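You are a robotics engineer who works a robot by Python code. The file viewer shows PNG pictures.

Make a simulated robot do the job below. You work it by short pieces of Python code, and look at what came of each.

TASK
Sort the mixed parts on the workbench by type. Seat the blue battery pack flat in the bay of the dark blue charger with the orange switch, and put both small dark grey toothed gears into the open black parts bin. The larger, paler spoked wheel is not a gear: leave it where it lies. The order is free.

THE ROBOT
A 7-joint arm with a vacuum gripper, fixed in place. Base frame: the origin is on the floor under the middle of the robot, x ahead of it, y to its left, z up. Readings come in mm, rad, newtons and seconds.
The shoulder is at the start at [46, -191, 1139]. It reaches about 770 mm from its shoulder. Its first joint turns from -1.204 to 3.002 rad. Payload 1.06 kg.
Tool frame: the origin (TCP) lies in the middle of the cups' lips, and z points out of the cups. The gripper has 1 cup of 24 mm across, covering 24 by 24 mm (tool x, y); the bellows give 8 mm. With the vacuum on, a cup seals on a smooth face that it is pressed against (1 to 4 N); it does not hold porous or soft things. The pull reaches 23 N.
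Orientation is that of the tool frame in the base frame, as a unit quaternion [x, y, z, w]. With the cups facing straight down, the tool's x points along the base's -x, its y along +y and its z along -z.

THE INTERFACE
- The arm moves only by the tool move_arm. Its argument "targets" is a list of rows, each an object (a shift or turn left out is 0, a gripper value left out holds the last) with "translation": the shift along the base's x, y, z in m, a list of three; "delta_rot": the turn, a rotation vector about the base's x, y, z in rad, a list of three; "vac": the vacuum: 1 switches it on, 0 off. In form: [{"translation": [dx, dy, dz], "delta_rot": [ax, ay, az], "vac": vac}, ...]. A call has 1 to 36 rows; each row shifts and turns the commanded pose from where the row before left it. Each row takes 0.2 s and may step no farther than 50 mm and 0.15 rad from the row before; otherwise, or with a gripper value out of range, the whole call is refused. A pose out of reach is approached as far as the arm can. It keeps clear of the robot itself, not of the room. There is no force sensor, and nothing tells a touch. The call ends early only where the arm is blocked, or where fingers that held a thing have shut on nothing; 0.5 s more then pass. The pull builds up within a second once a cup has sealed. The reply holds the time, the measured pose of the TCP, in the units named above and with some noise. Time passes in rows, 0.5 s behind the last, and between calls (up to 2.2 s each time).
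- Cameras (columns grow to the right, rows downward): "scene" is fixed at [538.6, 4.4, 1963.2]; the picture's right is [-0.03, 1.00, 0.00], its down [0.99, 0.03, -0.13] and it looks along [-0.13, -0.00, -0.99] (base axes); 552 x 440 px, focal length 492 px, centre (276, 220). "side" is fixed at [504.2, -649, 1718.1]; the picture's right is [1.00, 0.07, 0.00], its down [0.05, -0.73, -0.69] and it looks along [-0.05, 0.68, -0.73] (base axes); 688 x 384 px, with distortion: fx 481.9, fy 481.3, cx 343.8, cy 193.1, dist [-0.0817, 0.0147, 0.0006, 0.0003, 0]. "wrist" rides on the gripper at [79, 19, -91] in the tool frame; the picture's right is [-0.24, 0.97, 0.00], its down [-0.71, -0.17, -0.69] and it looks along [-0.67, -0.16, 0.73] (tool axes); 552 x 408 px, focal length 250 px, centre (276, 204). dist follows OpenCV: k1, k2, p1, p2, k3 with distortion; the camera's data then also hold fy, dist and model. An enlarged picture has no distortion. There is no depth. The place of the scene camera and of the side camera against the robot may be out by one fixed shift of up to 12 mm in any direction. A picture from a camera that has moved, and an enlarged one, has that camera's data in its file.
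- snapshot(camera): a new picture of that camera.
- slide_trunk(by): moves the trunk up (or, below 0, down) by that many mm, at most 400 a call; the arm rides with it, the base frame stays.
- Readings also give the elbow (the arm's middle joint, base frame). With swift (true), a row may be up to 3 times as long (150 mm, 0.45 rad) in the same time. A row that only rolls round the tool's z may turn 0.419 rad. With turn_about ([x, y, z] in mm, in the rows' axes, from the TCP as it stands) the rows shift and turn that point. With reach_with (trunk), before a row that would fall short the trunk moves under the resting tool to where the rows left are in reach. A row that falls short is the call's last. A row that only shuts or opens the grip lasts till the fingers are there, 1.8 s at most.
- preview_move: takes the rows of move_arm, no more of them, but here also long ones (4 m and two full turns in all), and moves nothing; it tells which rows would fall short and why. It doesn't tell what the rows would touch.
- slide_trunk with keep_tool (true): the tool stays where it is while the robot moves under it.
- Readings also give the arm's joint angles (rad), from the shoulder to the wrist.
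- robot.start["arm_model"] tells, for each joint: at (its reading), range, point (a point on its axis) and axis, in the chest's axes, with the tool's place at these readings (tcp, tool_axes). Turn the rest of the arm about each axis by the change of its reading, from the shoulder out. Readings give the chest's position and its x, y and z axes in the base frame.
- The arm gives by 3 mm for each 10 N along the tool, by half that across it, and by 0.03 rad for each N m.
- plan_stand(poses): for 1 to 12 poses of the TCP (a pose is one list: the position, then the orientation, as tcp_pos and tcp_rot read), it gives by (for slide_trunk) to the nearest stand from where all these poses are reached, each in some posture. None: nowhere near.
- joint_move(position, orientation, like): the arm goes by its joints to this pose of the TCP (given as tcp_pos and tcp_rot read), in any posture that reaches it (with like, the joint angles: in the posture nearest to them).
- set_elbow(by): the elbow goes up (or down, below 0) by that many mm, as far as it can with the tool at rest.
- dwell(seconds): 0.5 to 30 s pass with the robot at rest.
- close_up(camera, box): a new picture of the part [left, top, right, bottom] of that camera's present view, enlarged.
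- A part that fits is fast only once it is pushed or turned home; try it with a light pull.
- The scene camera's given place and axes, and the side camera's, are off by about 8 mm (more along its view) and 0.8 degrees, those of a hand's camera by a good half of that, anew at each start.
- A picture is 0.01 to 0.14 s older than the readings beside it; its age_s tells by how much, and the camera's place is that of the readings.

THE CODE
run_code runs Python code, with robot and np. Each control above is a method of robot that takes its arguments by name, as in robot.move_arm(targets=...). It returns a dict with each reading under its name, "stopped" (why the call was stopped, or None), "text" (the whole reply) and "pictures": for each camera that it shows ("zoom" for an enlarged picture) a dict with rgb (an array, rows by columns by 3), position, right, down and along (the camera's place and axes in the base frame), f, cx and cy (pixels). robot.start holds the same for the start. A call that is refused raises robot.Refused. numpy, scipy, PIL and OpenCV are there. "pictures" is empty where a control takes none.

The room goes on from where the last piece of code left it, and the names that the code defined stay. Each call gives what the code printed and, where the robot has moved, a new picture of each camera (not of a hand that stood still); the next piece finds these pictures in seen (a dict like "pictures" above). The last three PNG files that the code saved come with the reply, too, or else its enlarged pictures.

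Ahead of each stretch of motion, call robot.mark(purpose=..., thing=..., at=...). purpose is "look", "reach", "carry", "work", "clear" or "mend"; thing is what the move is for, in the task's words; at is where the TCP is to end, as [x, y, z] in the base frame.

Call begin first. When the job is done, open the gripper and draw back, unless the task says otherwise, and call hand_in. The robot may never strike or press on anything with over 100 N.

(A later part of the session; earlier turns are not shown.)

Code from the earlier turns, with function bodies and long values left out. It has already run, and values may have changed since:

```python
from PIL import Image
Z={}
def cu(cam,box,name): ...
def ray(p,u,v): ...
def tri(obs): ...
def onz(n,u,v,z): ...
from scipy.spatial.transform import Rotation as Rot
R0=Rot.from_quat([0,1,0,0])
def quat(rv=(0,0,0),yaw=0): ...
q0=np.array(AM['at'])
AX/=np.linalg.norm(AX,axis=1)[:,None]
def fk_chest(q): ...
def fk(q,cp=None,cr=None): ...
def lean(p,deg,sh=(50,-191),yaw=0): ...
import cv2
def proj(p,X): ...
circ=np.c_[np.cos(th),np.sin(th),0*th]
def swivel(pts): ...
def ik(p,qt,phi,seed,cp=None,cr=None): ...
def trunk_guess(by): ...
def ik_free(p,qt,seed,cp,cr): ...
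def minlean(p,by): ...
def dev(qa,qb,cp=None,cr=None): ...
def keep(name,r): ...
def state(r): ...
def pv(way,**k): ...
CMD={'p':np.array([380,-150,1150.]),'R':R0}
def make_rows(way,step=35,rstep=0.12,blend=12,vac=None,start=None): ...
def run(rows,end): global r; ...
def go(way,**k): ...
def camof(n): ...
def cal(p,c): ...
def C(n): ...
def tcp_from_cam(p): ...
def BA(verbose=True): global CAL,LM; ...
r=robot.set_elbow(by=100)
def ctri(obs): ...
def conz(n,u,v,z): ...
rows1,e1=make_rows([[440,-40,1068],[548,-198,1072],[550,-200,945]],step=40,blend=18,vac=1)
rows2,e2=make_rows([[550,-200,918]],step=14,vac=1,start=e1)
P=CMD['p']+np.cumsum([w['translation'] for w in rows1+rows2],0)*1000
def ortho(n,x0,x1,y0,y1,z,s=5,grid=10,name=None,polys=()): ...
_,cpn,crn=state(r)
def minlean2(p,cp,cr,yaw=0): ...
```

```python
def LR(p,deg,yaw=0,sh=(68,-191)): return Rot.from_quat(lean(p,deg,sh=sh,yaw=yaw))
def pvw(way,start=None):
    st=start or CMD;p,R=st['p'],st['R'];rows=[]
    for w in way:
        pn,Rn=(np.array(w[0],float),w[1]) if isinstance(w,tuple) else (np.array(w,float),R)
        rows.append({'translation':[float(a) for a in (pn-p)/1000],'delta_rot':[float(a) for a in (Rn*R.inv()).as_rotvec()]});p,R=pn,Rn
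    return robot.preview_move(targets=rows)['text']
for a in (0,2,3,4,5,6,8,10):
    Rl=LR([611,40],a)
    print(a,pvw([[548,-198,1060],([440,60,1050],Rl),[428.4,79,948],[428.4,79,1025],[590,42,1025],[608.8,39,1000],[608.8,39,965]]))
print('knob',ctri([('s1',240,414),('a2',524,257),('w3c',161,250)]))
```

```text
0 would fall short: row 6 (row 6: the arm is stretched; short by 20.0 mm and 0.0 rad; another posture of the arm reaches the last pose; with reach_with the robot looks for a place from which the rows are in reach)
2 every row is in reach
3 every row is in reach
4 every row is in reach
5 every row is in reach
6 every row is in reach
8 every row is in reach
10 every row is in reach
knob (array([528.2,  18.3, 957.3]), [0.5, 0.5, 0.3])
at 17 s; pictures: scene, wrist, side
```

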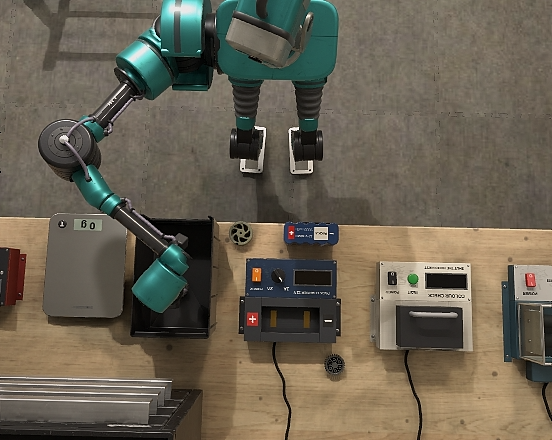

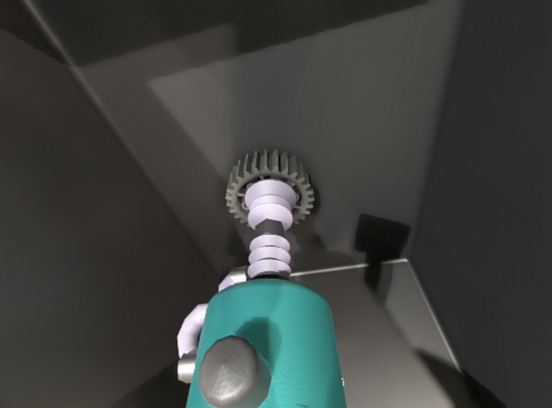

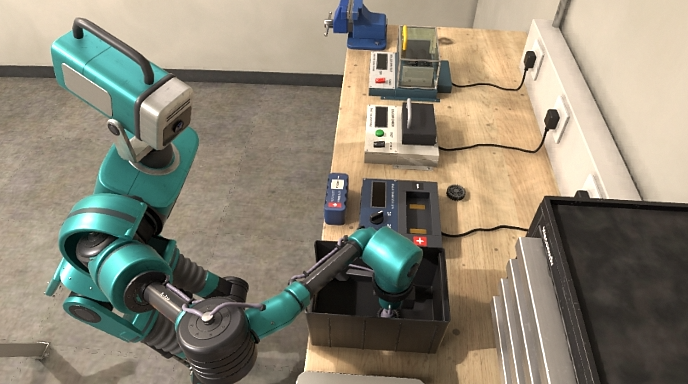

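```python
Rl=LR([611,40],4)
robot.mark(purpose='clear',thing='near small dark grey gear',at=[548,-198,1030])
rows,e=make_rows([[548,-198,1030]],step=40,vac=0)
run([{'vac':0}]*3+rows,e);keep('w7',r);cu('wrist',[150,30,400,230],'w7z')
if r['stopped'] is None:
    robot.mark(purpose='reach',thing='blue battery pack',at=[429.4,79.8,947])
    go([[545,-190,1062],([450,30,1056],Rl),([429.4,79.8,1015],Rl),[429.4,79.8,978]],step=42,blend=15,vac=0);keep('w8',r)
    cu('wrist',[120,70,440,260],'w8z')
```

```text
t: 18.9
tcp_pos: [547.3, -198.0, 1031.2]
tcp_rot: [-0.001, 1.0, 0.001, 0.0]
joint angles: [2.517, 0.639, -1.688, 1.491, 1.904, -1.738, 0.859]
elbow: [306.2, -349.7, 1158.4]
joints allow a turn about the tool's z of: [2.443, -3.84]
trunk travel left (down, up): [-348.0, 144.0]
chest position: [51.0, 0.2, 1063.6]
chest axes: [[0.8681, 0.0, -0.4964], [0.0, 1.0, 0.0001], [0.4964, -0.0001, 0.8681]] 
stopped None cmd [ 548. -198. 1030.]
w7z (408, 552, 3) {'position': array([ 471. , -178.2, 1120.6]), 'right': array([0.2304, 0.9731, 0.0022]), 'down': array([ 0.7111, -0.1699,  0.6823]), 'along': array([ 0.6642, -0.1557, -0.7311]), 'f': 509.8, 'cx': 278.0, 'cy': 355.0, 'age_s': 0.05}
t: 21.4
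tcp_pos: [428.6, 79.7, 978.6]
tcp_rot: [0.001, 0.999, 0.014, 0.033]
joint angles: [2.538, 0.143, -1.679, 1.803, 1.93, -1.414, 1.618]
elbow: [342.4, -206.9, 1180.0]
joints allow a turn about the tool's z of: [1.571, -4.712]
trunk travel left (down, up): [-348.0, 144.0]
chest position: [51.0, 0.3, 1063.4]
chest axes: [[0.868, 0.0, -0.4965], [0.0, 1.0, 0.0], [0.4965, 0.0, 0.868]] 
stopped None cmd [429.4  79.8 978. ]
w8z (408, 552, 3) {'position': array([ 344.1,   96.6, 1064.1]), 'right': array([0.2352, 0.971 , 0.041 ]), 'down': array([ 0.6622, -0.191 ,  0.7246]), 'along': array([ 0.7115, -0.1434, -0.6879]), 'f': 431.1, 'cx': 269.1, 'cy': 271.3, 'age_s': 0.044}
at 21 s; pictures: scene, wrist, side, w7z.png, w8z.png
```

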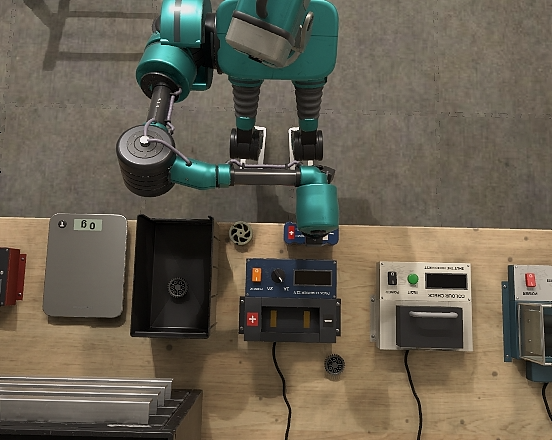

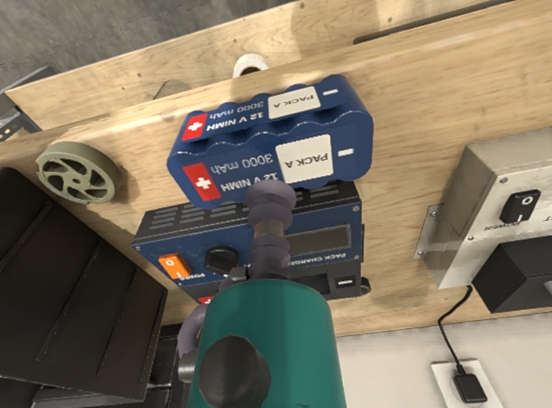

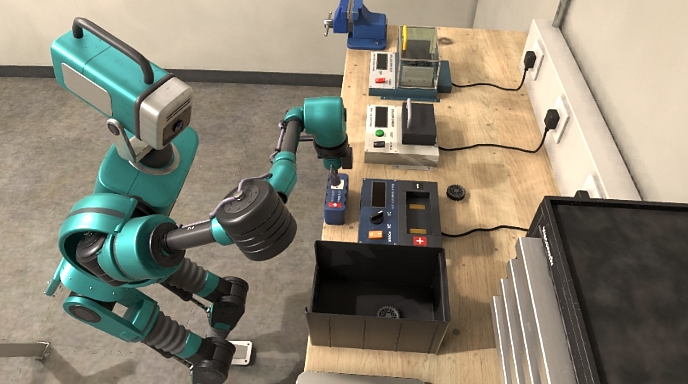

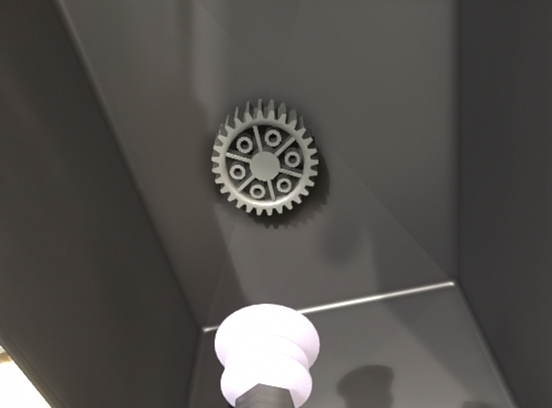

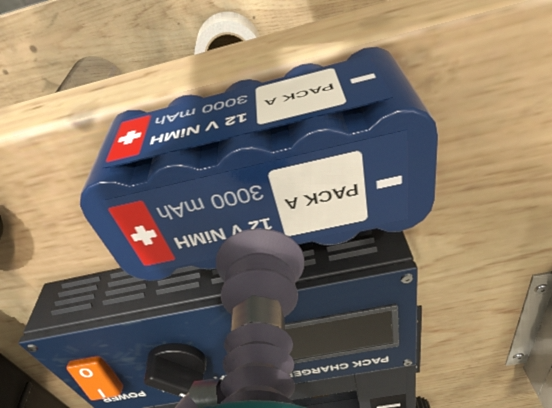

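```python
print(conz('w8z',143.5,235,949).round(1),conz('w8z',389.5,181.5,949).round(1))
robot.mark(purpose='reach',thing='blue battery pack',at=[429.8,80,947])
rows,e=make_rows([[429.8,80,947]],step=11,vac=1)
run(rows+[{'vac':1}]*2,e);keep('w9',r);cu('wrist',[100,90,450,310],'w9z')
if r['stopped'] is None:
    robot.mark(purpose='carry',thing='blue battery pack',at=[610.2,40,966])
    go([[431,79.5,1000]],step=16,vac=1);keep('w10',r);cu('wrist',[100,90,450,310],'w10z');cu('side',[290,140,390,230],'t10side')
```

```text
[432.6  37.8 949. ] [432.9 123.2 949. ]
t: 22.6
tcp_pos: [431.3, 80.1, 950.8]
tcp_rot: [0.0, 0.999, 0.013, 0.032]
joint angles: [2.506, 0.134, -1.733, 1.82, 1.885, -1.358, 1.628]
elbow: [346.5, -205.3, 1170.3]
joints allow a turn about the tool's z of: [1.571, -4.712]
trunk travel left (down, up): [-348.0, 144.0]
chest position: [51.0, 0.2, 1063.2]
chest axes: [[0.8679, 0.0, -0.4967], [0.0, 1.0, 0.0001], [0.4967, -0.0001, 0.8679]] 
stopped None cmd [429.8  80.  947. ]
w9z (408, 552, 3) {'position': array([ 347.7,   97.5, 1035.1]), 'right': array([0.2347, 0.9713, 0.0387]), 'down': array([ 0.6639, -0.1892,  0.7236]), 'along': array([ 0.7101, -0.1442, -0.6892]), 'f': 394.2, 'cx': 277.6, 'cy': 210.3, 'age_s': 0.024}
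t: 23.9
tcp_pos: [430.4, 79.1, 999.0]
tcp_rot: [0.0, 0.999, 0.013, 0.031]
joint angles: [2.566, 0.14, -1.646, 1.759, 1.969, -1.457, 1.588]
elbow: [337.0, -205.2, 1192.8]
joints allow a turn about the tool's z of: [1.571, -4.538]
trunk travel left (down, up): [-348.0, 144.0]
chest position: [51.3, 0.4, 1063.2]
chest axes: [[0.8678, 0.0, -0.4969], [0.0, 1.0, -0.0001], [0.4969, 0.0001, 0.8678]] 
stopped None cmd [ 431.    79.5 1000. ]
w10z (408, 552, 3) {'position': array([ 346.9,   95.2, 1085. ]), 'right': array([0.2334, 0.9716, 0.041 ]), 'down': array([ 0.6642, -0.1901,  0.723 ]), 'along': array([ 0.7102, -0.1415, -0.6896]), 'f': 394.2, 'cx': 277.6, 'cy': 210.3, 'age_s': 0.054}
t10side (382, 688, 3) {'position': array([ 504.2, -649. , 1718.1]), 'right': array([0.9974, 0.0721, 0.    ]), 'down': array([ 0.0525, -0.726 , -0.6857]), 'along': array([-0.0494,  0.6839, -0.7279]), 'f': 2040.0, 'cx': 360.2, 'cy': 225.4, 'age_s': 0.02}
at 24 s; pictures: scene, wrist, side, w9z.png, w10z.png, t10side.png
```

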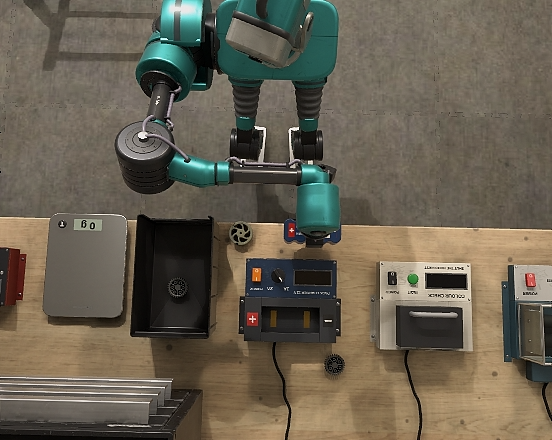

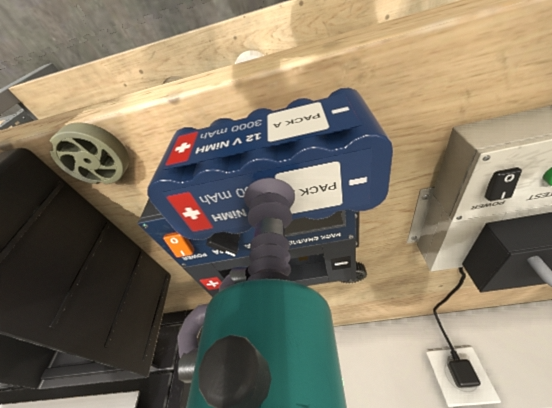

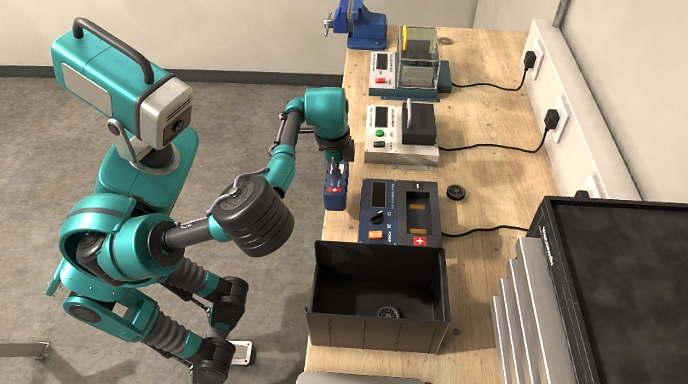

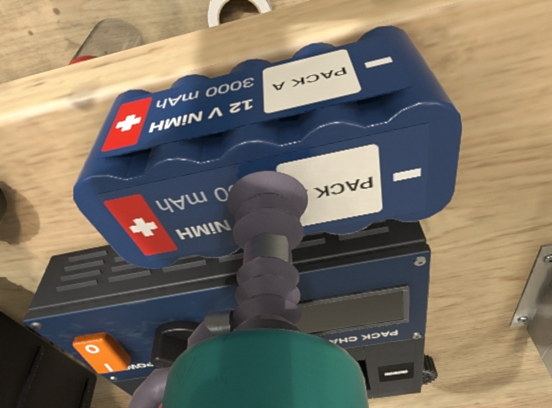

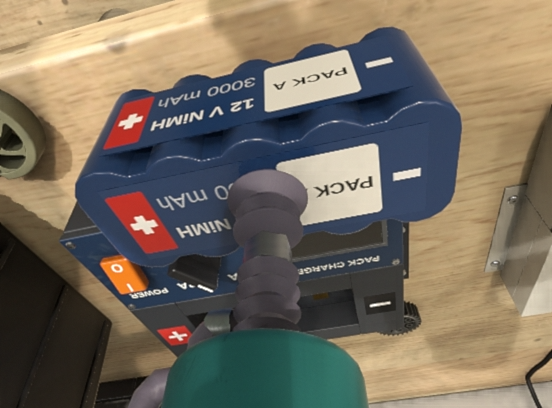

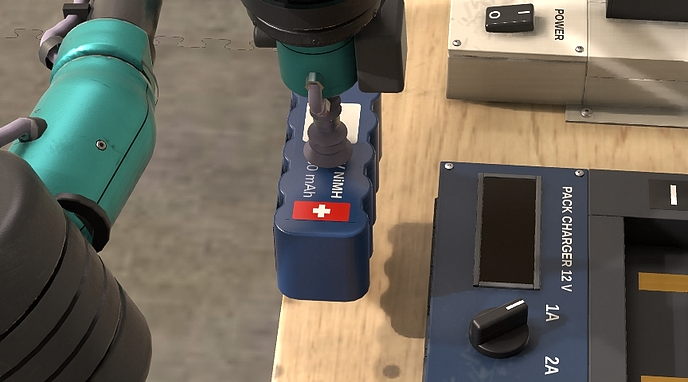

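```python
print(ctri([('t10side',321.5,211),('w10z',146,226)]),conz('w9z',144,228,949).round(1),conz('w9z',407,175.5,949).round(1))
robot.mark(purpose='carry',thing='blue battery pack',at=[611,40,966])
go([[445,76.5,1024],[590,44,1024],[611,40,1012],[611,40,998]],step=26,blend=8,vac=1);keep('w11',r)
cu('wrist',[100,70,450,310],'w11z');cu('side',[375,160,475,255],'t11side');cu('scene',[245,285,337,358],'t11scene')
```

```text
(array([431.2,  37.1, 997.9]), [0.4, 0.4]) [432.4  38.6 949. ] [432.5 122.9 949. ]
t: 26.6
tcp_pos: [611.8, 39.6, 995.9]
tcp_rot: [0.0, 0.999, 0.013, 0.031]
joint angles: [2.37, -0.202, -1.667, 0.597, 1.822, -1.649, 0.803]
elbow: [346.9, -99.3, 1130.0]
joints allow a turn about the tool's z of: [2.269, -3.84]
trunk travel left (down, up): [-348.0, 144.0]
chest position: [51.5, 0.3, 1063.2]
chest axes: [[0.8677, 0.0, -0.4971], [0.0, 1.0, 0.0], [0.4971, 0.0, 0.8677]] 
stopped None cmd [611.  40. 998.]
w11z (408, 552, 3) {'position': array([ 527.4,   55.4, 1082.3]), 'right': array([0.234 , 0.9714, 0.0403]), 'down': array([ 0.6638, -0.1899,  0.7233]), 'along': array([ 0.7103, -0.1425, -0.6893]), 'f': 394.2, 'cx': 277.6, 'cy': 226.1, 'age_s': 0.031}
t11side (382, 688, 3) {'position': array([ 504.2, -649. , 1718.1]), 'right': array([0.9974, 0.0721, 0.    ]), 'down': array([ 0.0525, -0.726 , -0.6857]), 'along': array([-0.0494,  0.6839, -0.7279]), 'f': 1923.4, 'cx': 18.0, 'cy': 133.0, 'age_s': 0.03}
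t11scene (440, 552, 3) {'position': array([ 538.6,    4.4, 1963.2]), 'right': array([-0.0325,  0.9995,  0.    ]), 'down': array([ 0.9907,  0.0322, -0.1319]), 'along': array([-0.1319, -0.0043, -0.9913]), 'f': 2949.9, 'cx': 186.0, 'cy': -389.0, 'age_s': 0.036}
at 27 s; pictures: scene, wrist, side, w11z.png, t11side.png, t11scene.png
```

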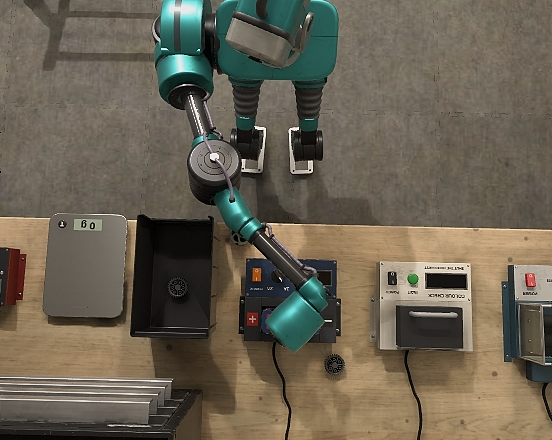

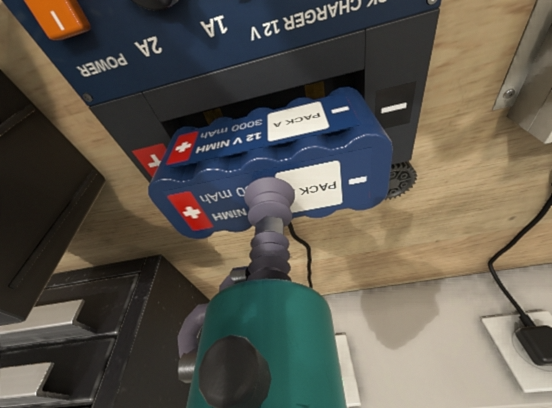

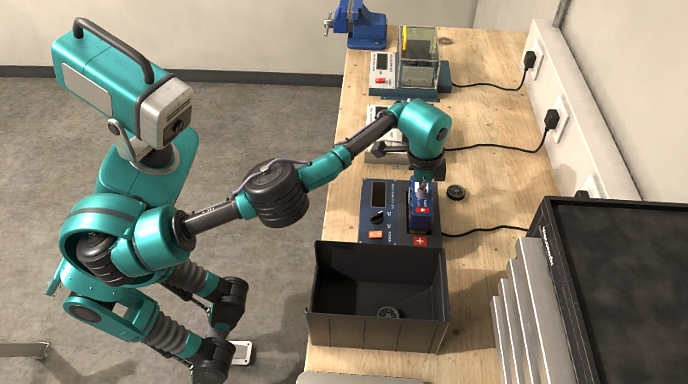

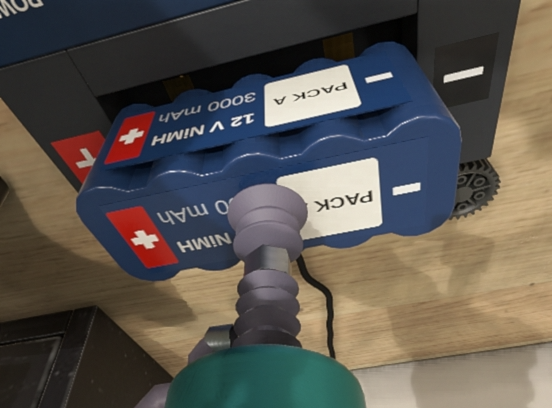

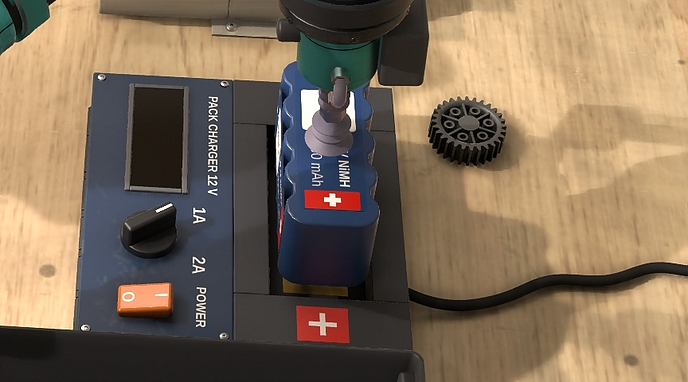

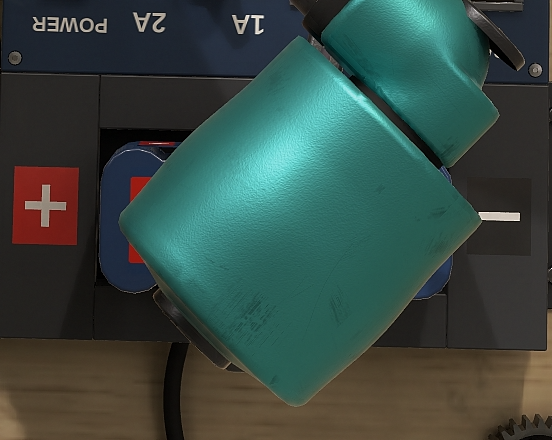

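```python
print(ctri([('t11side',332.5,200),('w11z',145.5,239)]))
for z in (994,995):
    print(z,conz('t11side',332.5,200,z).round(1),conz('w11z',145.5,239,z).round(1),conz('w11z',406.5,189,z).round(1))
print('red corners',conz('t11scene',131,177,994).round(1),conz('t11scene',128.5,262,994).round(1),'orig',conz('a1',124,169.5,949).round(1),conz('a1',122,247.5,949).round(1))
print('cminus',conz('w11z',464,74,939).round(1),'bay corners',conz('w11z',97,96,939).round(1),conz('w11z',417,14,939).round(1))
im=Z['t11side']['rgb'].copy()
def box(c,l,w,z): return np.array([[c[0]-w/2,c[1]-l/2,z],[c[0]+w/2,c[1]-l/2,z],[c[0]+w/2,c[1]+l/2,z],[c[0]-w/2,c[1]+l/2,z]])
for z,col in ((945,(0,255,0)),(994,(255,255,0))):
    cv2.polylines(im,[proj(C('t11side'),box((610.8,40.2),115,46,z)).round().astype(np.int32)],True,col,1)
Image.fromarray(im).save('ov.png')
```

```text
(array([611. ,  -2.5, 995. ]), [0.3, 0.3])
994 [610.9  -1.9 994. ] [612.2  -3.2 994. ] [613.4  81.5 994. ]
995 [610.7  -2.8 995. ] [611.2  -2.5 995. ] [612.4  81.2 995. ]
red corners [597.   -7.9 994. ] [624.2  -8.  994. ] orig [416.8  32.6 949. ] [444.2  32.4 949. ]
cminus [612.4 117.9 939. ] bay corners [585.2 -20.8 939. ] [585.8  99.7 939. ]
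at 27 s; pictures: ov.png
```

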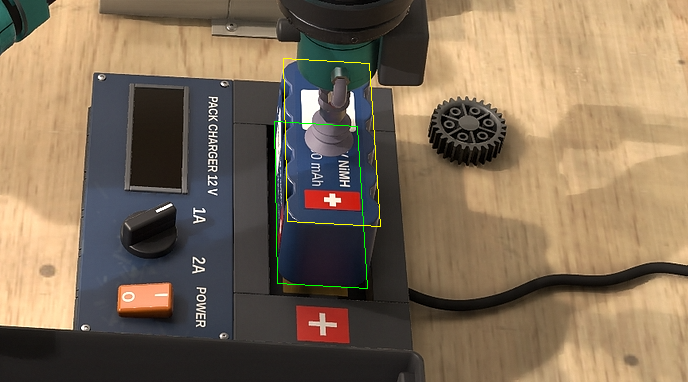

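```python
robot.mark(purpose='carry',thing='blue battery pack',at=[611,40.6,964])
go([[611,40.6,964]],step=9,vac=1);keep('w12',r)
cu('wrist',[100,70,450,310],'w12z');cu('side',[375,160,475,255],'t12side');cu('side',[200,90,480,290],'arm')
```

```text
t: 27.8
tcp_pos: [611.3, 40.3, 967.6]
tcp_rot: [0.001, 0.999, 0.012, 0.032]
joint angles: [2.328, -0.141, -1.681, 0.735, 1.801, -1.59, 0.874]
elbow: [355.2, -121.7, 1119.1]
joints allow a turn about the tool's z of: [2.269, -3.84]
trunk travel left (down, up): [-348.0, 144.0]
chest position: [50.7, 0.4, 1063.4]
chest axes: [[0.8682, -0.0001, -0.4963], [0.0, 1.0, -0.0001], [0.4963, 0.0001, 0.8682]] 
stopped None cmd [611.   40.6 964. ]
w12z (408, 552, 3) {'position': array([ 525.7,   58.1, 1054.5]), 'right': array([0.234 , 0.9715, 0.0385]), 'down': array([ 0.6618, -0.1882,  0.7257]), 'along': array([ 0.7122, -0.1444, -0.687 ]), 'f': 394.2, 'cx': 277.6, 'cy': 226.1, 'age_s': 0.045}
t12side (382, 688, 3) {'position': array([ 504.2, -649. , 1718.1]), 'right': array([0.9974, 0.0721, 0.    ]), 'down': array([ 0.0525, -0.726 , -0.6857]), 'along': array([-0.0494,  0.6839, -0.7279]), 'f': 1923.4, 'cx': 18.0, 'cy': 133.0, 'age_s': 0.043}
arm (382, 688, 3) {'position': array([ 504.2, -649. , 1718.1]), 'right': array([0.9974, 0.0721, 0.    ]), 'down': array([ 0.0525, -0.726 , -0.6857]), 'along': array([-0.0494,  0.6839, -0.7279]), 'f': 909.7, 'cx': 351.4, 'cy': 197.1, 'age_s': 0.043}
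at 28 s; pictures: scene, wrist, side, w12z.png, t12side.png, arm.png
```

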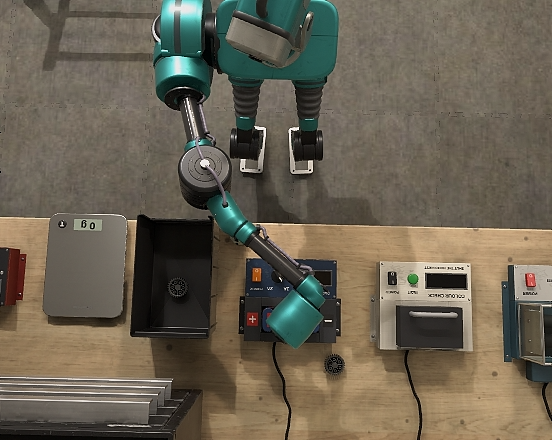

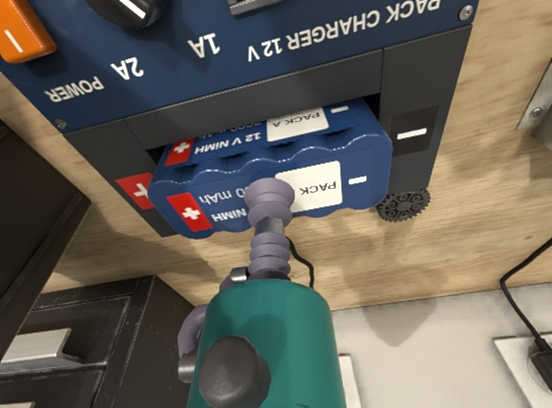

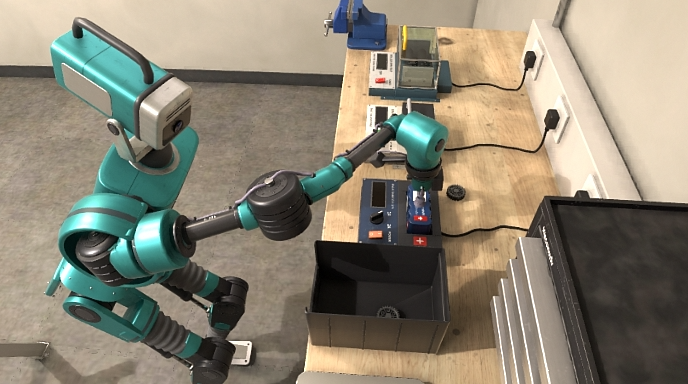

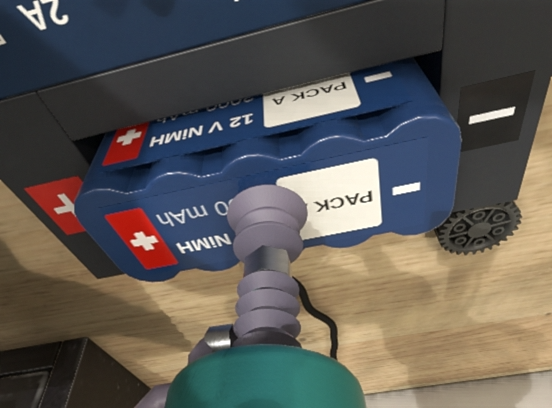

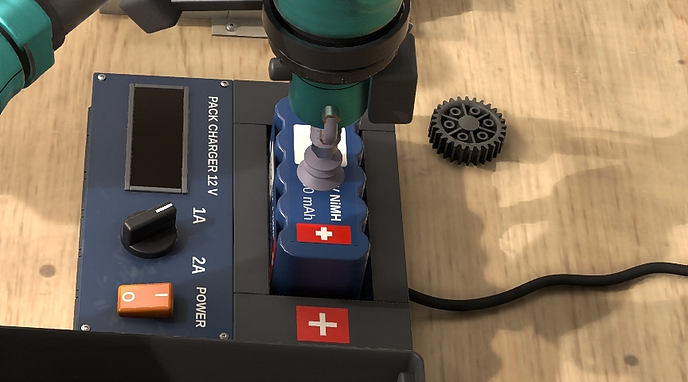

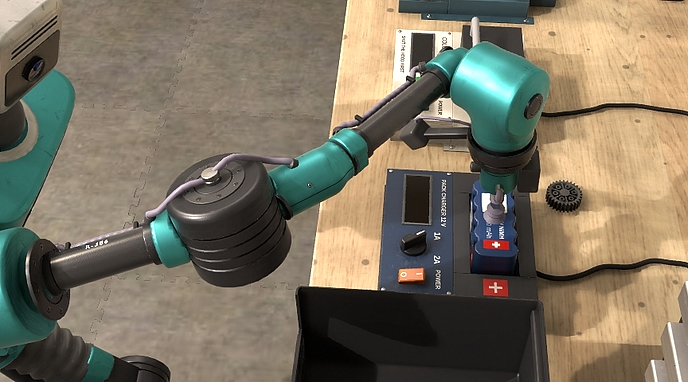

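```python
print('batt plus',ctri([('t12side',324,233.5),('w12z',145,240)]))
def overlay(n,polys,name,scale=1.5):
    im=cv2.resize(Z[n]['rgb'],None,fx=scale,fy=scale,interpolation=cv2.INTER_CUBIC);im=(255*(im/255.)**0.7).astype(np.uint8)
    cols=[(0,255,0),(255,255,0),(255,0,0),(0,255,255),(255,0,255),(255,128,0)]
    for i,pl in enumerate(polys):
        cv2.polylines(im,[(proj(C(n),pl)*scale).round().astype(np.int32)],True,cols[i%6],1)
    Image.fromarray(im).save(name+'.png')
def toolpolys(t,R=R0):
    out=[]
    for rr,z in ((12,0),(20,-58),(36,-92),(41,-105),(41,-120)):
        out.append(np.array(t)+R.apply(rr*circ+[0,0,z]))
    for z in (-58,-98):
        out.append(np.array(t)+R.apply(np.array([[-20,-14,z],[-46,-14,z],[-46,14,z],[-20,14,z]])))
    return out
overlay('tool',toolpolys([299.7,-251.9,1270]),'ov1');overlay('t1side',toolpolys([379.6,-150.2,1149.6]),'ov2');overlay('tool3',toolpolys([299.7,-251.9,1270]),'ov3')
```

```text
batt plus (array([ 6.102e+02, -8.000e-01,  9.670e+02]), [0.4, 0.4])
at 28 s; pictures: ov1.png, ov2.png, ov3.png
```

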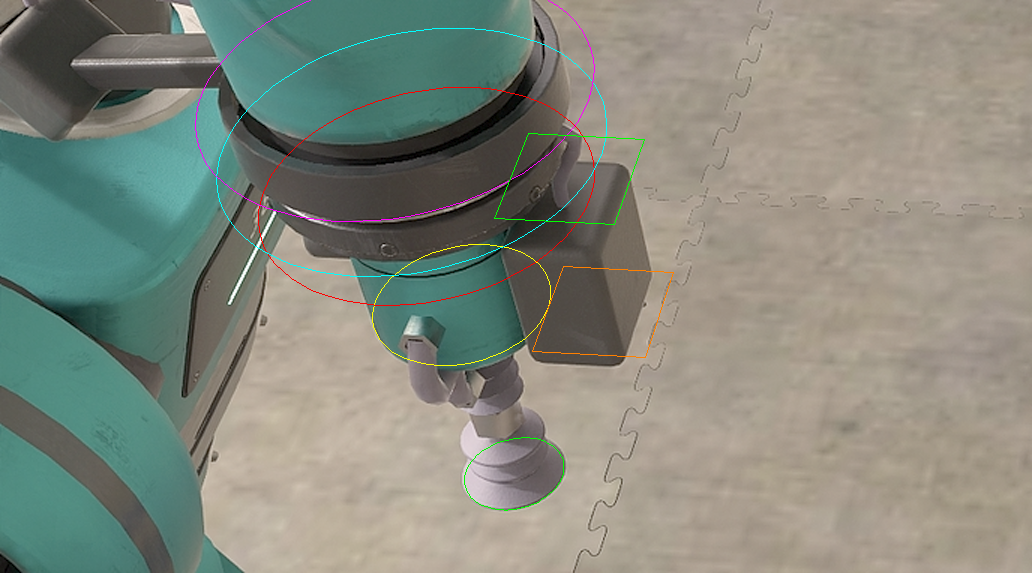

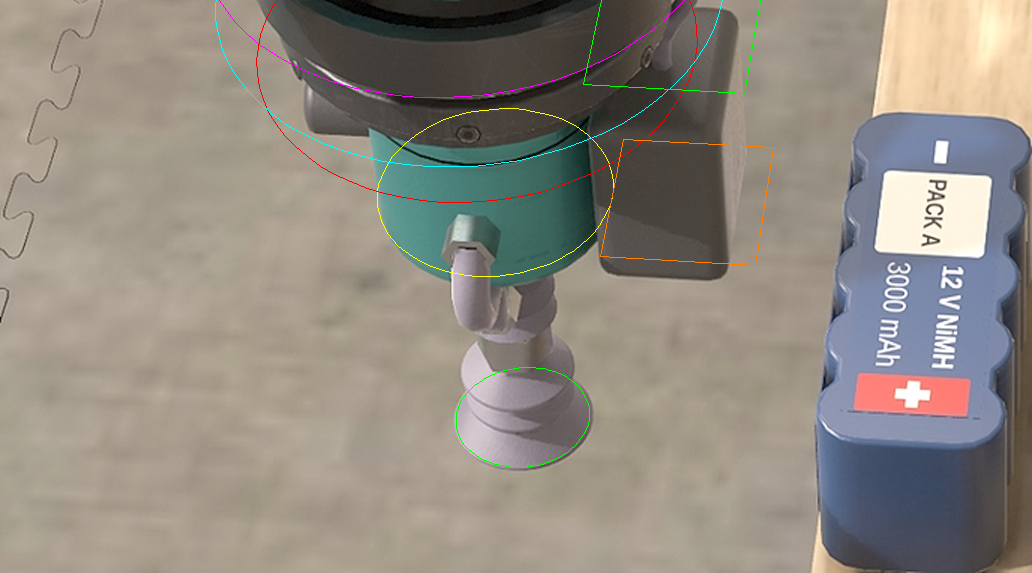

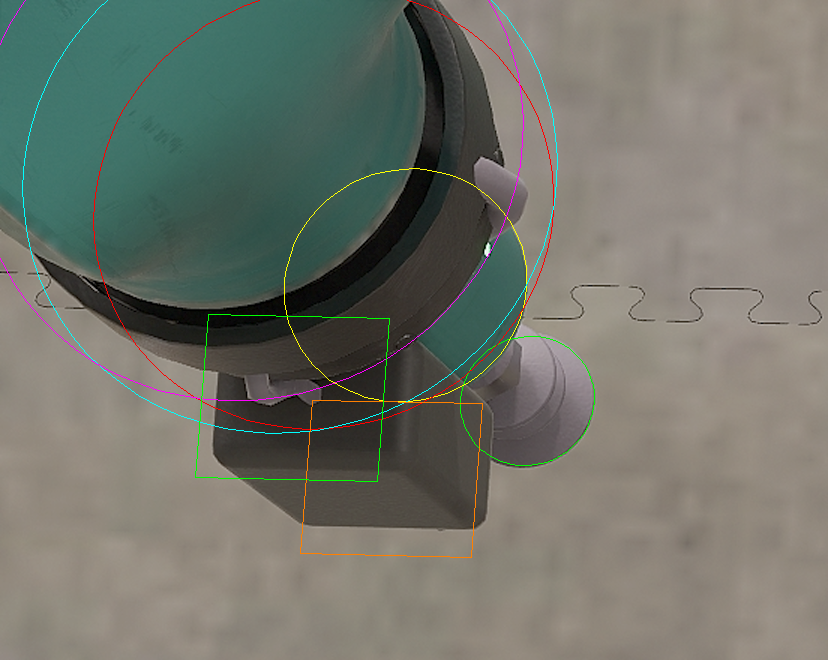

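```python
cu('scene',[300,250,460,390],'lane');cu('side',[355,95,480,210],'lane_s')
path=[(704,136.4),(682,158),(660,176),(640,180),(610,180),(580,180),(560,180),(540,180)]
ortho('lane',470,750,90,300,900,s=3,grid=20,name='o1',polys=[np.array(p)+21.5*circ[:,:2] for p in path])
Bt=Rot.from_quat(robot.start['tcp_rot']).as_matrix().T@np.c_[Z['w0']['right'],Z['w0']['down'],Z['w0']['along']]
def camhouse(t,R=R0):
    return [np.array(t)+R.apply(np.array([79,19,-91])+np.array([[-17,-14,a],[17,-14,a],[17,14,a],[-17,14,a]])@Bt.T) for a in (0,-28)]
overlay('tool',camhouse([299.7,-251.9,1270]),'ov1')
ELB=(334,-47)
def TR(p,deg,yaw,az=None):
    a=np.arctan2(p[1]-ELB[1],p[0]-ELB[0]) if az is None else np.radians(az)
    ax=np.cross([0,0,-1.],[np.cos(a),np.sin(a),0])
    return Rot.from_rotvec(ax*np.radians(deg))*Rot.from_rotvec([0,0,np.radians(yaw)])*R0,np.array([np.cos(a),np.sin(a),0])
def lip_pose(c,deg,yaw,z=913.5,az=None):
    R,d=TR(c,deg,yaw,az);t=np.radians(deg)
    return (np.array([c[0],c[1],z])+12*np.cos(t)*d+[0,0,12*np.sin(t)],R)
for a in (40,42,44,46,48,50):
  for off in (0,8):
    c=np.array(path[0])-off*np.array([.896,.444])
    p,R=lip_pose(c,a,125)
    print(a,off,pvw([[608,40,1000],(np.array([650,90,1020]),TR(c,30,100)[0]),(p+[-10,-5,45],R),(p,R)]))
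```

```text
lane (440, 552, 3) {'position': array([ 538.6,    4.4, 1963.2]), 'right': array([-0.0325,  0.9995,  0.    ]), 'down': array([ 0.9907,  0.0322, -0.1319]), 'along': array([-0.1319, -0.0043, -0.9913]), 'f': 1545.2, 'cx': -50.9, 'cy': -94.3, 'age_s': 0.05}
lane_s (382, 688, 3) {'position': array([ 504.2, -649. , 1718.1]), 'right': array([0.9974, 0.0721, 0.    ]), 'down': array([ 0.0525, -0.726 , -0.6857]), 'along': array([-0.0494,  0.6839, -0.7279]), 'f': 1583.9, 'cx': 99.4, 'cy': 326.2, 'age_s': 0.043}
40 0 would fall short: row 3, 4 (row 3: joint 2 at its end (1 is at the shoulder); short by 5.0 mm and 0.017 rad; no clear posture reaches the last pose from here; with reach_with the robot looks for a place from which the rows are in reach)
40 8 would fall short: row 4 (row 4: joint 2 at its end (1 is at the shoulder); short by 14.0 mm and 0.0 rad; the last pose is in reach with the trunk moved by -50.0 mm; with reach_with the robot looks for a place from which the rows are in reach)
42 0 would fall short: row 4 (row 4: joint 2 at its end (1 is at the shoulder); short by 29.0 mm and 0.0 rad; no clear posture reaches the last pose from here; with reach_with the robot looks for a place from which the rows are in reach)
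42 8 every row is in reach
44 0 every row is in reach
44 8 every row is in reach
46 0 every row is in reach
46 8 every row is in reach
48 0 every row is in reach
48 8 every row is in reach
50 0 every row is in reach
50 8 every row is in reach
at 28 s; pictures: scene, wrist, side, lane_s.png, o1.png, ov1.png
```

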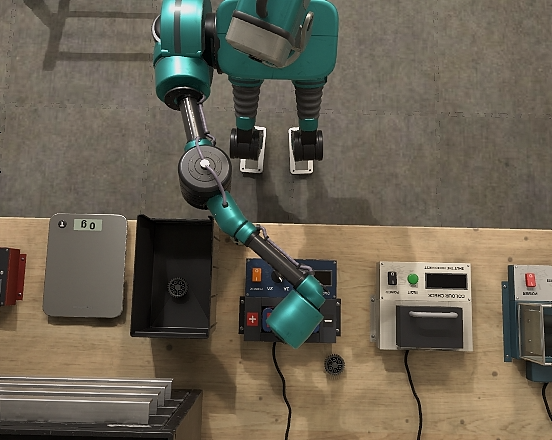

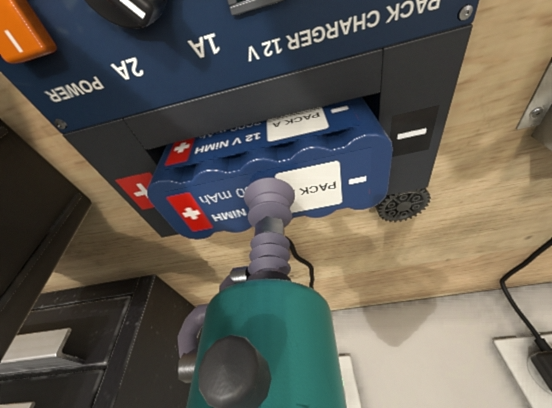

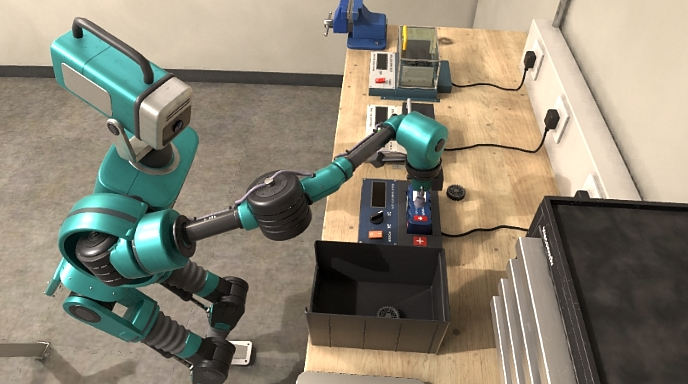

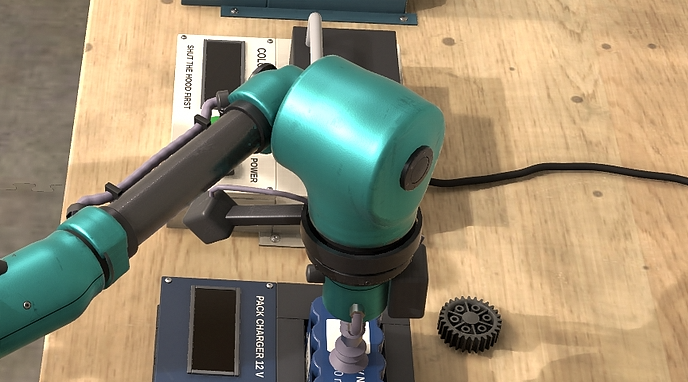

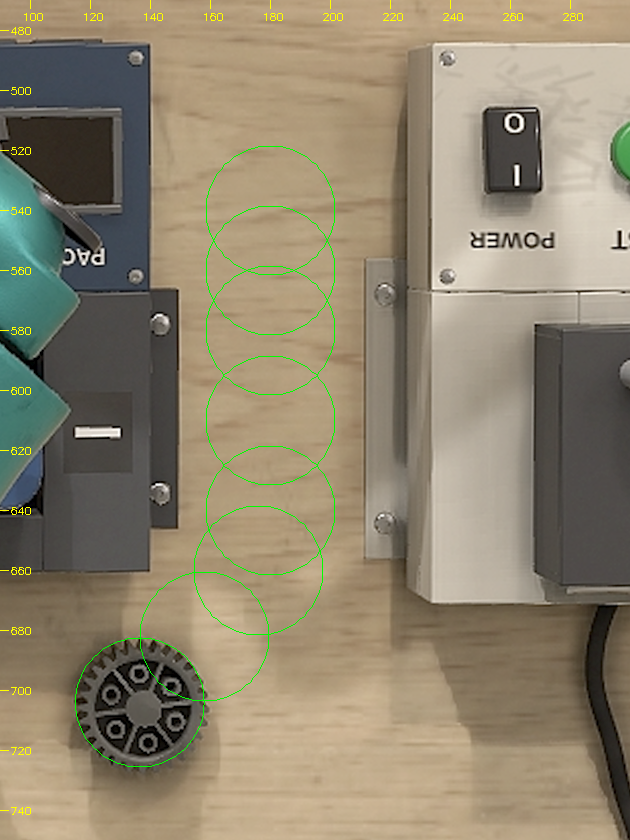

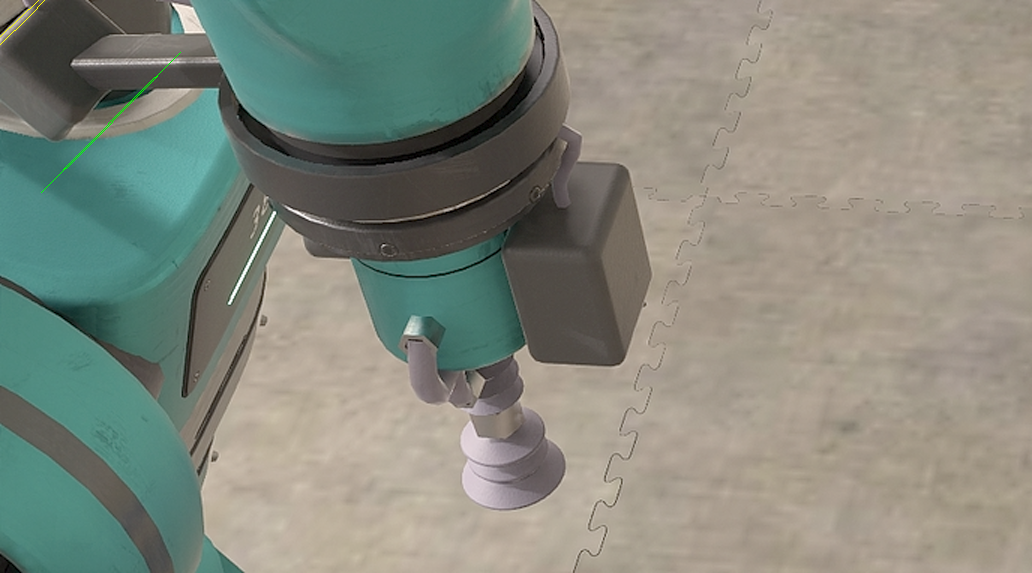

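```python
tp=[]
for rr,za,zb in ((10,-8,-18),(7,-18,-55),(19.5,-55,-100),(32,-100,-110),(37,-110,-127),(38,-127,-220)):
    for z in np.linspace(za,zb,8): tp.append(rr*circ[::2]+[0,0,z])
def gridbox(a,b,n=6): return np.stack(np.meshgrid(*[np.linspace(a[i],b[i],n) for i in range(3)]),-1).reshape(-1,3)
PARTS={'axis':np.vstack(tp),'box':gridbox((-42,-14,-92),(-19,14,-55)),'hose':gridbox((-4,-32,-72),(4,-7,-46)),'knob':gridbox((19,-6,-84),(32,6,-72)),
 'cam':np.array([79,19,-91])+gridbox((-15,-12,-28),(15,12,0))@Bt.T,'brk':gridbox((35,2,-124),(90,28,-106))}
ENV={'charger':((486,-55,900),(655.5,135.3,939)),'batt':((587,-17.5,917),(634,98.5,967)),'knob':((505,-5,939),(535,25,958)),'bin':((410,-264,900),(642,-117,1025)),'cc':((484,226,900),(671,420,945)),'cchood':((575,265,945),(665,410,1010)),'ccsw':((500,238,945),(540,262,956))}
def dbox(P,b):
    d=np.maximum(np.array(b[0])-P,P-np.array(b[1]));return np.linalg.norm(np.maximum(d,0),axis=1)+np.minimum(d.max(1),0)
def clear(p,R,k=2):
    o=sorted((round(float(dbox(p+R.apply(P),b).min()),1),a,n) for a,P in PARTS.items() for n,b in ENV.items());return o[:k]
_,cpn,crn=state(r)
def armclear(q,cp,cr):
    R=np.eye(3);ax=[]
    for i in range(7):
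        ax.append(cr@R@AX[i]);R=R@Rot.from_rotvec(AX[i]*(q[i]-q0[i])).as_matrix()
    pts=fk(q,cp,cr)[2];s=np.linspace(0,1,15)[:,None]
    u=np.cross(ax[3],[1,0,0]);u/=np.linalg.norm(u);v=np.cross(ax[3],u)
    el=np.vstack([pts[3]+h*ax[3]+47*(circ[:,:1]*u+circ[:,1:2]*v) for h in (-50,-25,0,25,50)])
    fa=pts[4]+ax[4]*(-80+110*s);tb=pts[4]+ax[4]*(190*s)
    return [round(float(x),0) for x in (dbox(el,ENV['bin']).min(),dbox(fa,ENV['bin']).min()-30,dbox(tb,ENV['bin']).min()-20)]
g2=np.array([704,136.4])
plan=[(g2+[-2,0],44.5,128),((680,158),40,135),((658,176),37,145),((638,180),32,150),((610,180),24.5,150),((580,180),17,150),((550,180),9.5,150)]
sd=np.array([2.12,-0.3,-1.78,0.6,1.51,-0.83,-1.2])
way=[]
for c,a,yw in plan:
    p,R=lip_pose(c,a,yw);x,e=ik_free(p,R.as_quat(),sd,cpn,crn)
    print(c,a,p.round(1),clear(p,R,3),x.round(2),round(e,1),armclear(x,cpn,crn));way.append((p,R))
p,R=way[0]
print(pvw([[608,40,1000],(np.array([650,90,1020]),TR(g2,30,100)[0]),(p+[-10,-5,45],R)]+way))
```

```text
[702.  136.4] 44.5 [709.7 140.2 921.9] [(3.8, 'axis', 'batt'), (9.2, 'box', 'charger'), (10.5, 'axis', 'charger')] [ 2.12 -0.33 -1.83  0.52  1.44 -0.76 -1.22] 0.0 [24.0, 34.0, 80.0]
(680, 158) 40 [687.9 162.7 921.2] [(11.9, 'axis', 'charger'), (14.9, 'axis', 'batt'), (19.7, 'box', 'charger')] [ 2.13 -0.4  -1.77  0.44  1.53 -0.85 -1.42] 1.2 [46.0, 54.0, 102.0]
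(658, 176) 37 [665.9 181.4 920.7] [(19.4, 'axis', 'charger'), (27.2, 'axis', 'batt'), (30.4, 'brk', 'batt')] [ 2.13 -0.4  -1.71  0.51  1.5  -0.92 -1.55] 0.4 [49.0, 56.0, 108.0]
(638, 180) 32 [646.2 186.1 919.9] [(25.1, 'axis', 'charger'), (30.9, 'box', 'cc'), (33.0, 'axis', 'cc')] [ 2.14 -0.4  -1.66  0.55  1.5  -1.02 -1.62] 0.4 [51.0, 58.0, 112.0]
(610, 180) 24.5 [618.4 186.9 918.5] [(28.4, 'cam', 'batt'), (30.0, 'axis', 'charger'), (30.6, 'box', 'cc')] [ 2.16 -0.4  -1.61  0.59  1.53 -1.18 -1.6 ] 0.6 [52.0, 62.0, 118.0]
(580, 180) 17 [588.4 187.8 917. ] [(26.5, 'cam', 'batt'), (29.6, 'box', 'cc'), (30.0, 'axis', 'cc')] [ 2.17 -0.4  -1.58  0.65  1.56 -1.32 -1.56] 1.3 [54.0, 65.0, 124.0]
(550, 180) 9.5 [558.2 188.6 915.5] [(24.8, 'hose', 'cc'), (27.0, 'box', 'ccsw'), (27.6, 'box', 'cc')] [ 2.18 -0.4  -1.56  0.71  1.59 -1.46 -1.5 ] 3.6 [55.0, 68.0, 130.0]
would fall short: row 10 (row 10: joint 2 at its end (1 is at the shoulder); short by 29.0 mm and 0.122 rad; no clear posture reaches the last pose from here; it does with the tool turned by [0.227, -0.14, 0.017] rad about the base axes; with reach_with the robot looks for a place from which the rows are in reach)
at 28 s; pictures: scene, wrist, side
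```

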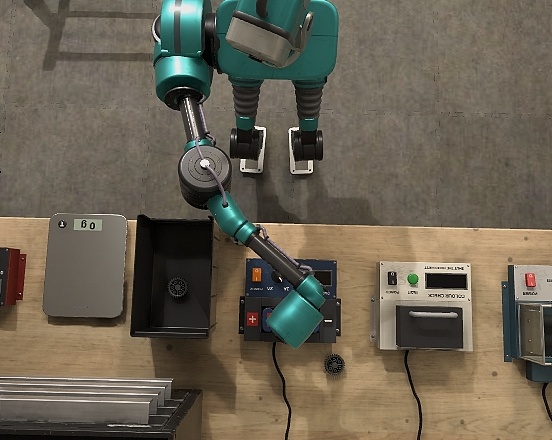

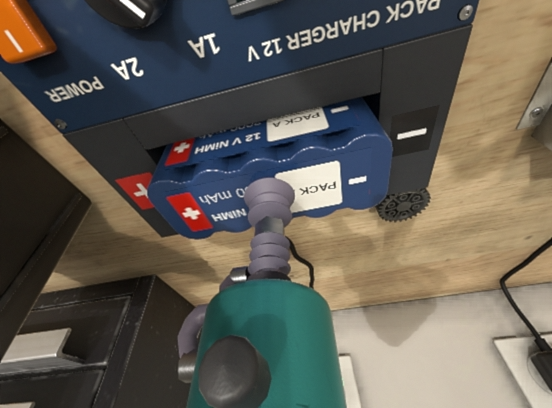

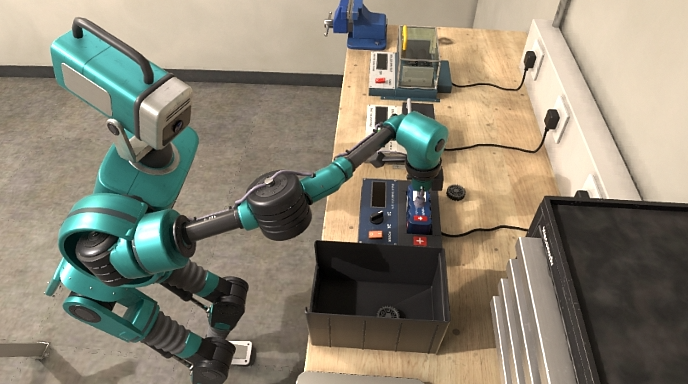

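```python
PARTS['cam']=np.array([79,19,-91])+gridbox((-13,-12,-26),(13,12,0))@Bt.T
plan=[((700.5,139),44),((680,158),41),((658,176),38),((638,180),33),((610,180),26),((580,180),19),((550,180),12),((530,180),8)]
for yw in (-60,-45,-30,-15,0):
    print(yw,[clear(*lip_pose(c,a,yw),2 if i==0 else 1) for i,(c,a) in enumerate(plan)])
t=np.array([611.3,40.3,967.6])
overlay('lane_s',[t+Rl.apply(np.array([79,19,-91])+np.array([[-13,-12,a],[13,-12,a],[13,12,a],[-13,12,a]])@Bt.T) for a in (0,-26)],'ov1')
t0,Rm=tcp_from_cam(Z['w0'])
overlay('w0',[t0+np.array([[0,-32,-72],[0,-7,-72],[0,-7,-46],[0,-32,-46]])@Rm.T,t0+(19.5*circ+[0,0,-55])@Rm.T],'ov2',2)
```

```text
-60 [[(-0.7, 'hose', 'charger'), (4.7, 'axis', 'batt')], [(-3.5, 'hose', 'charger')], [(12.6, 'hose', 'charger')], [(16.9, 'box', 'charger')], [(14.8, 'cam', 'cchood')], [(23.0, 'box', 'charger')], [(25.6, 'box', 'charger')], [(27.3, 'box', 'charger')]]
-45 [[(1.4, 'hose', 'charger'), (4.8, 'axis', 'batt')], [(-3.9, 'hose', 'charger')], [(7.2, 'hose', 'charger')], [(13.5, 'hose', 'charger')], [(17.0, 'hose', 'charger')], [(21.3, 'hose', 'charger')], [(26.3, 'hose', 'charger')], [(27.9, 'axis', 'cc')]]
-30 [[(4.7, 'axis', 'batt'), (6.4, 'hose', 'charger')], [(-2.5, 'hose', 'charger')], [(3.8, 'hose', 'charger')], [(9.8, 'hose', 'charger')], [(13.8, 'hose', 'charger')], [(18.4, 'hose', 'charger')], [(23.2, 'hose', 'charger')], [(26.1, 'hose', 'charger')]]
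-15 [[(4.8, 'axis', 'batt'), (10.2, 'axis', 'charger')], [(0.2, 'hose', 'charger')], [(3.6, 'hose', 'charger')], [(9.3, 'hose', 'charger')], [(13.5, 'hose', 'charger')], [(17.8, 'hose', 'charger')], [(22.2, 'hose', 'charger')], [(24.8, 'hose', 'charger')]]
0 [[(-2.6, 'cam', 'charger'), (4.0, 'brk', 'charger')], [(7.7, 'hose', 'charger')], [(5.0, 'hose', 'charger')], [(9.5, 'hose', 'charger')], [(13.6, 'hose', 'charger')], [(17.8, 'hose', 'charger')], [(22.2, 'hose', 'charger')], [(24.8, 'hose', 'charger')]]
at 28 s; pictures: ov1.png, ov2.png
```

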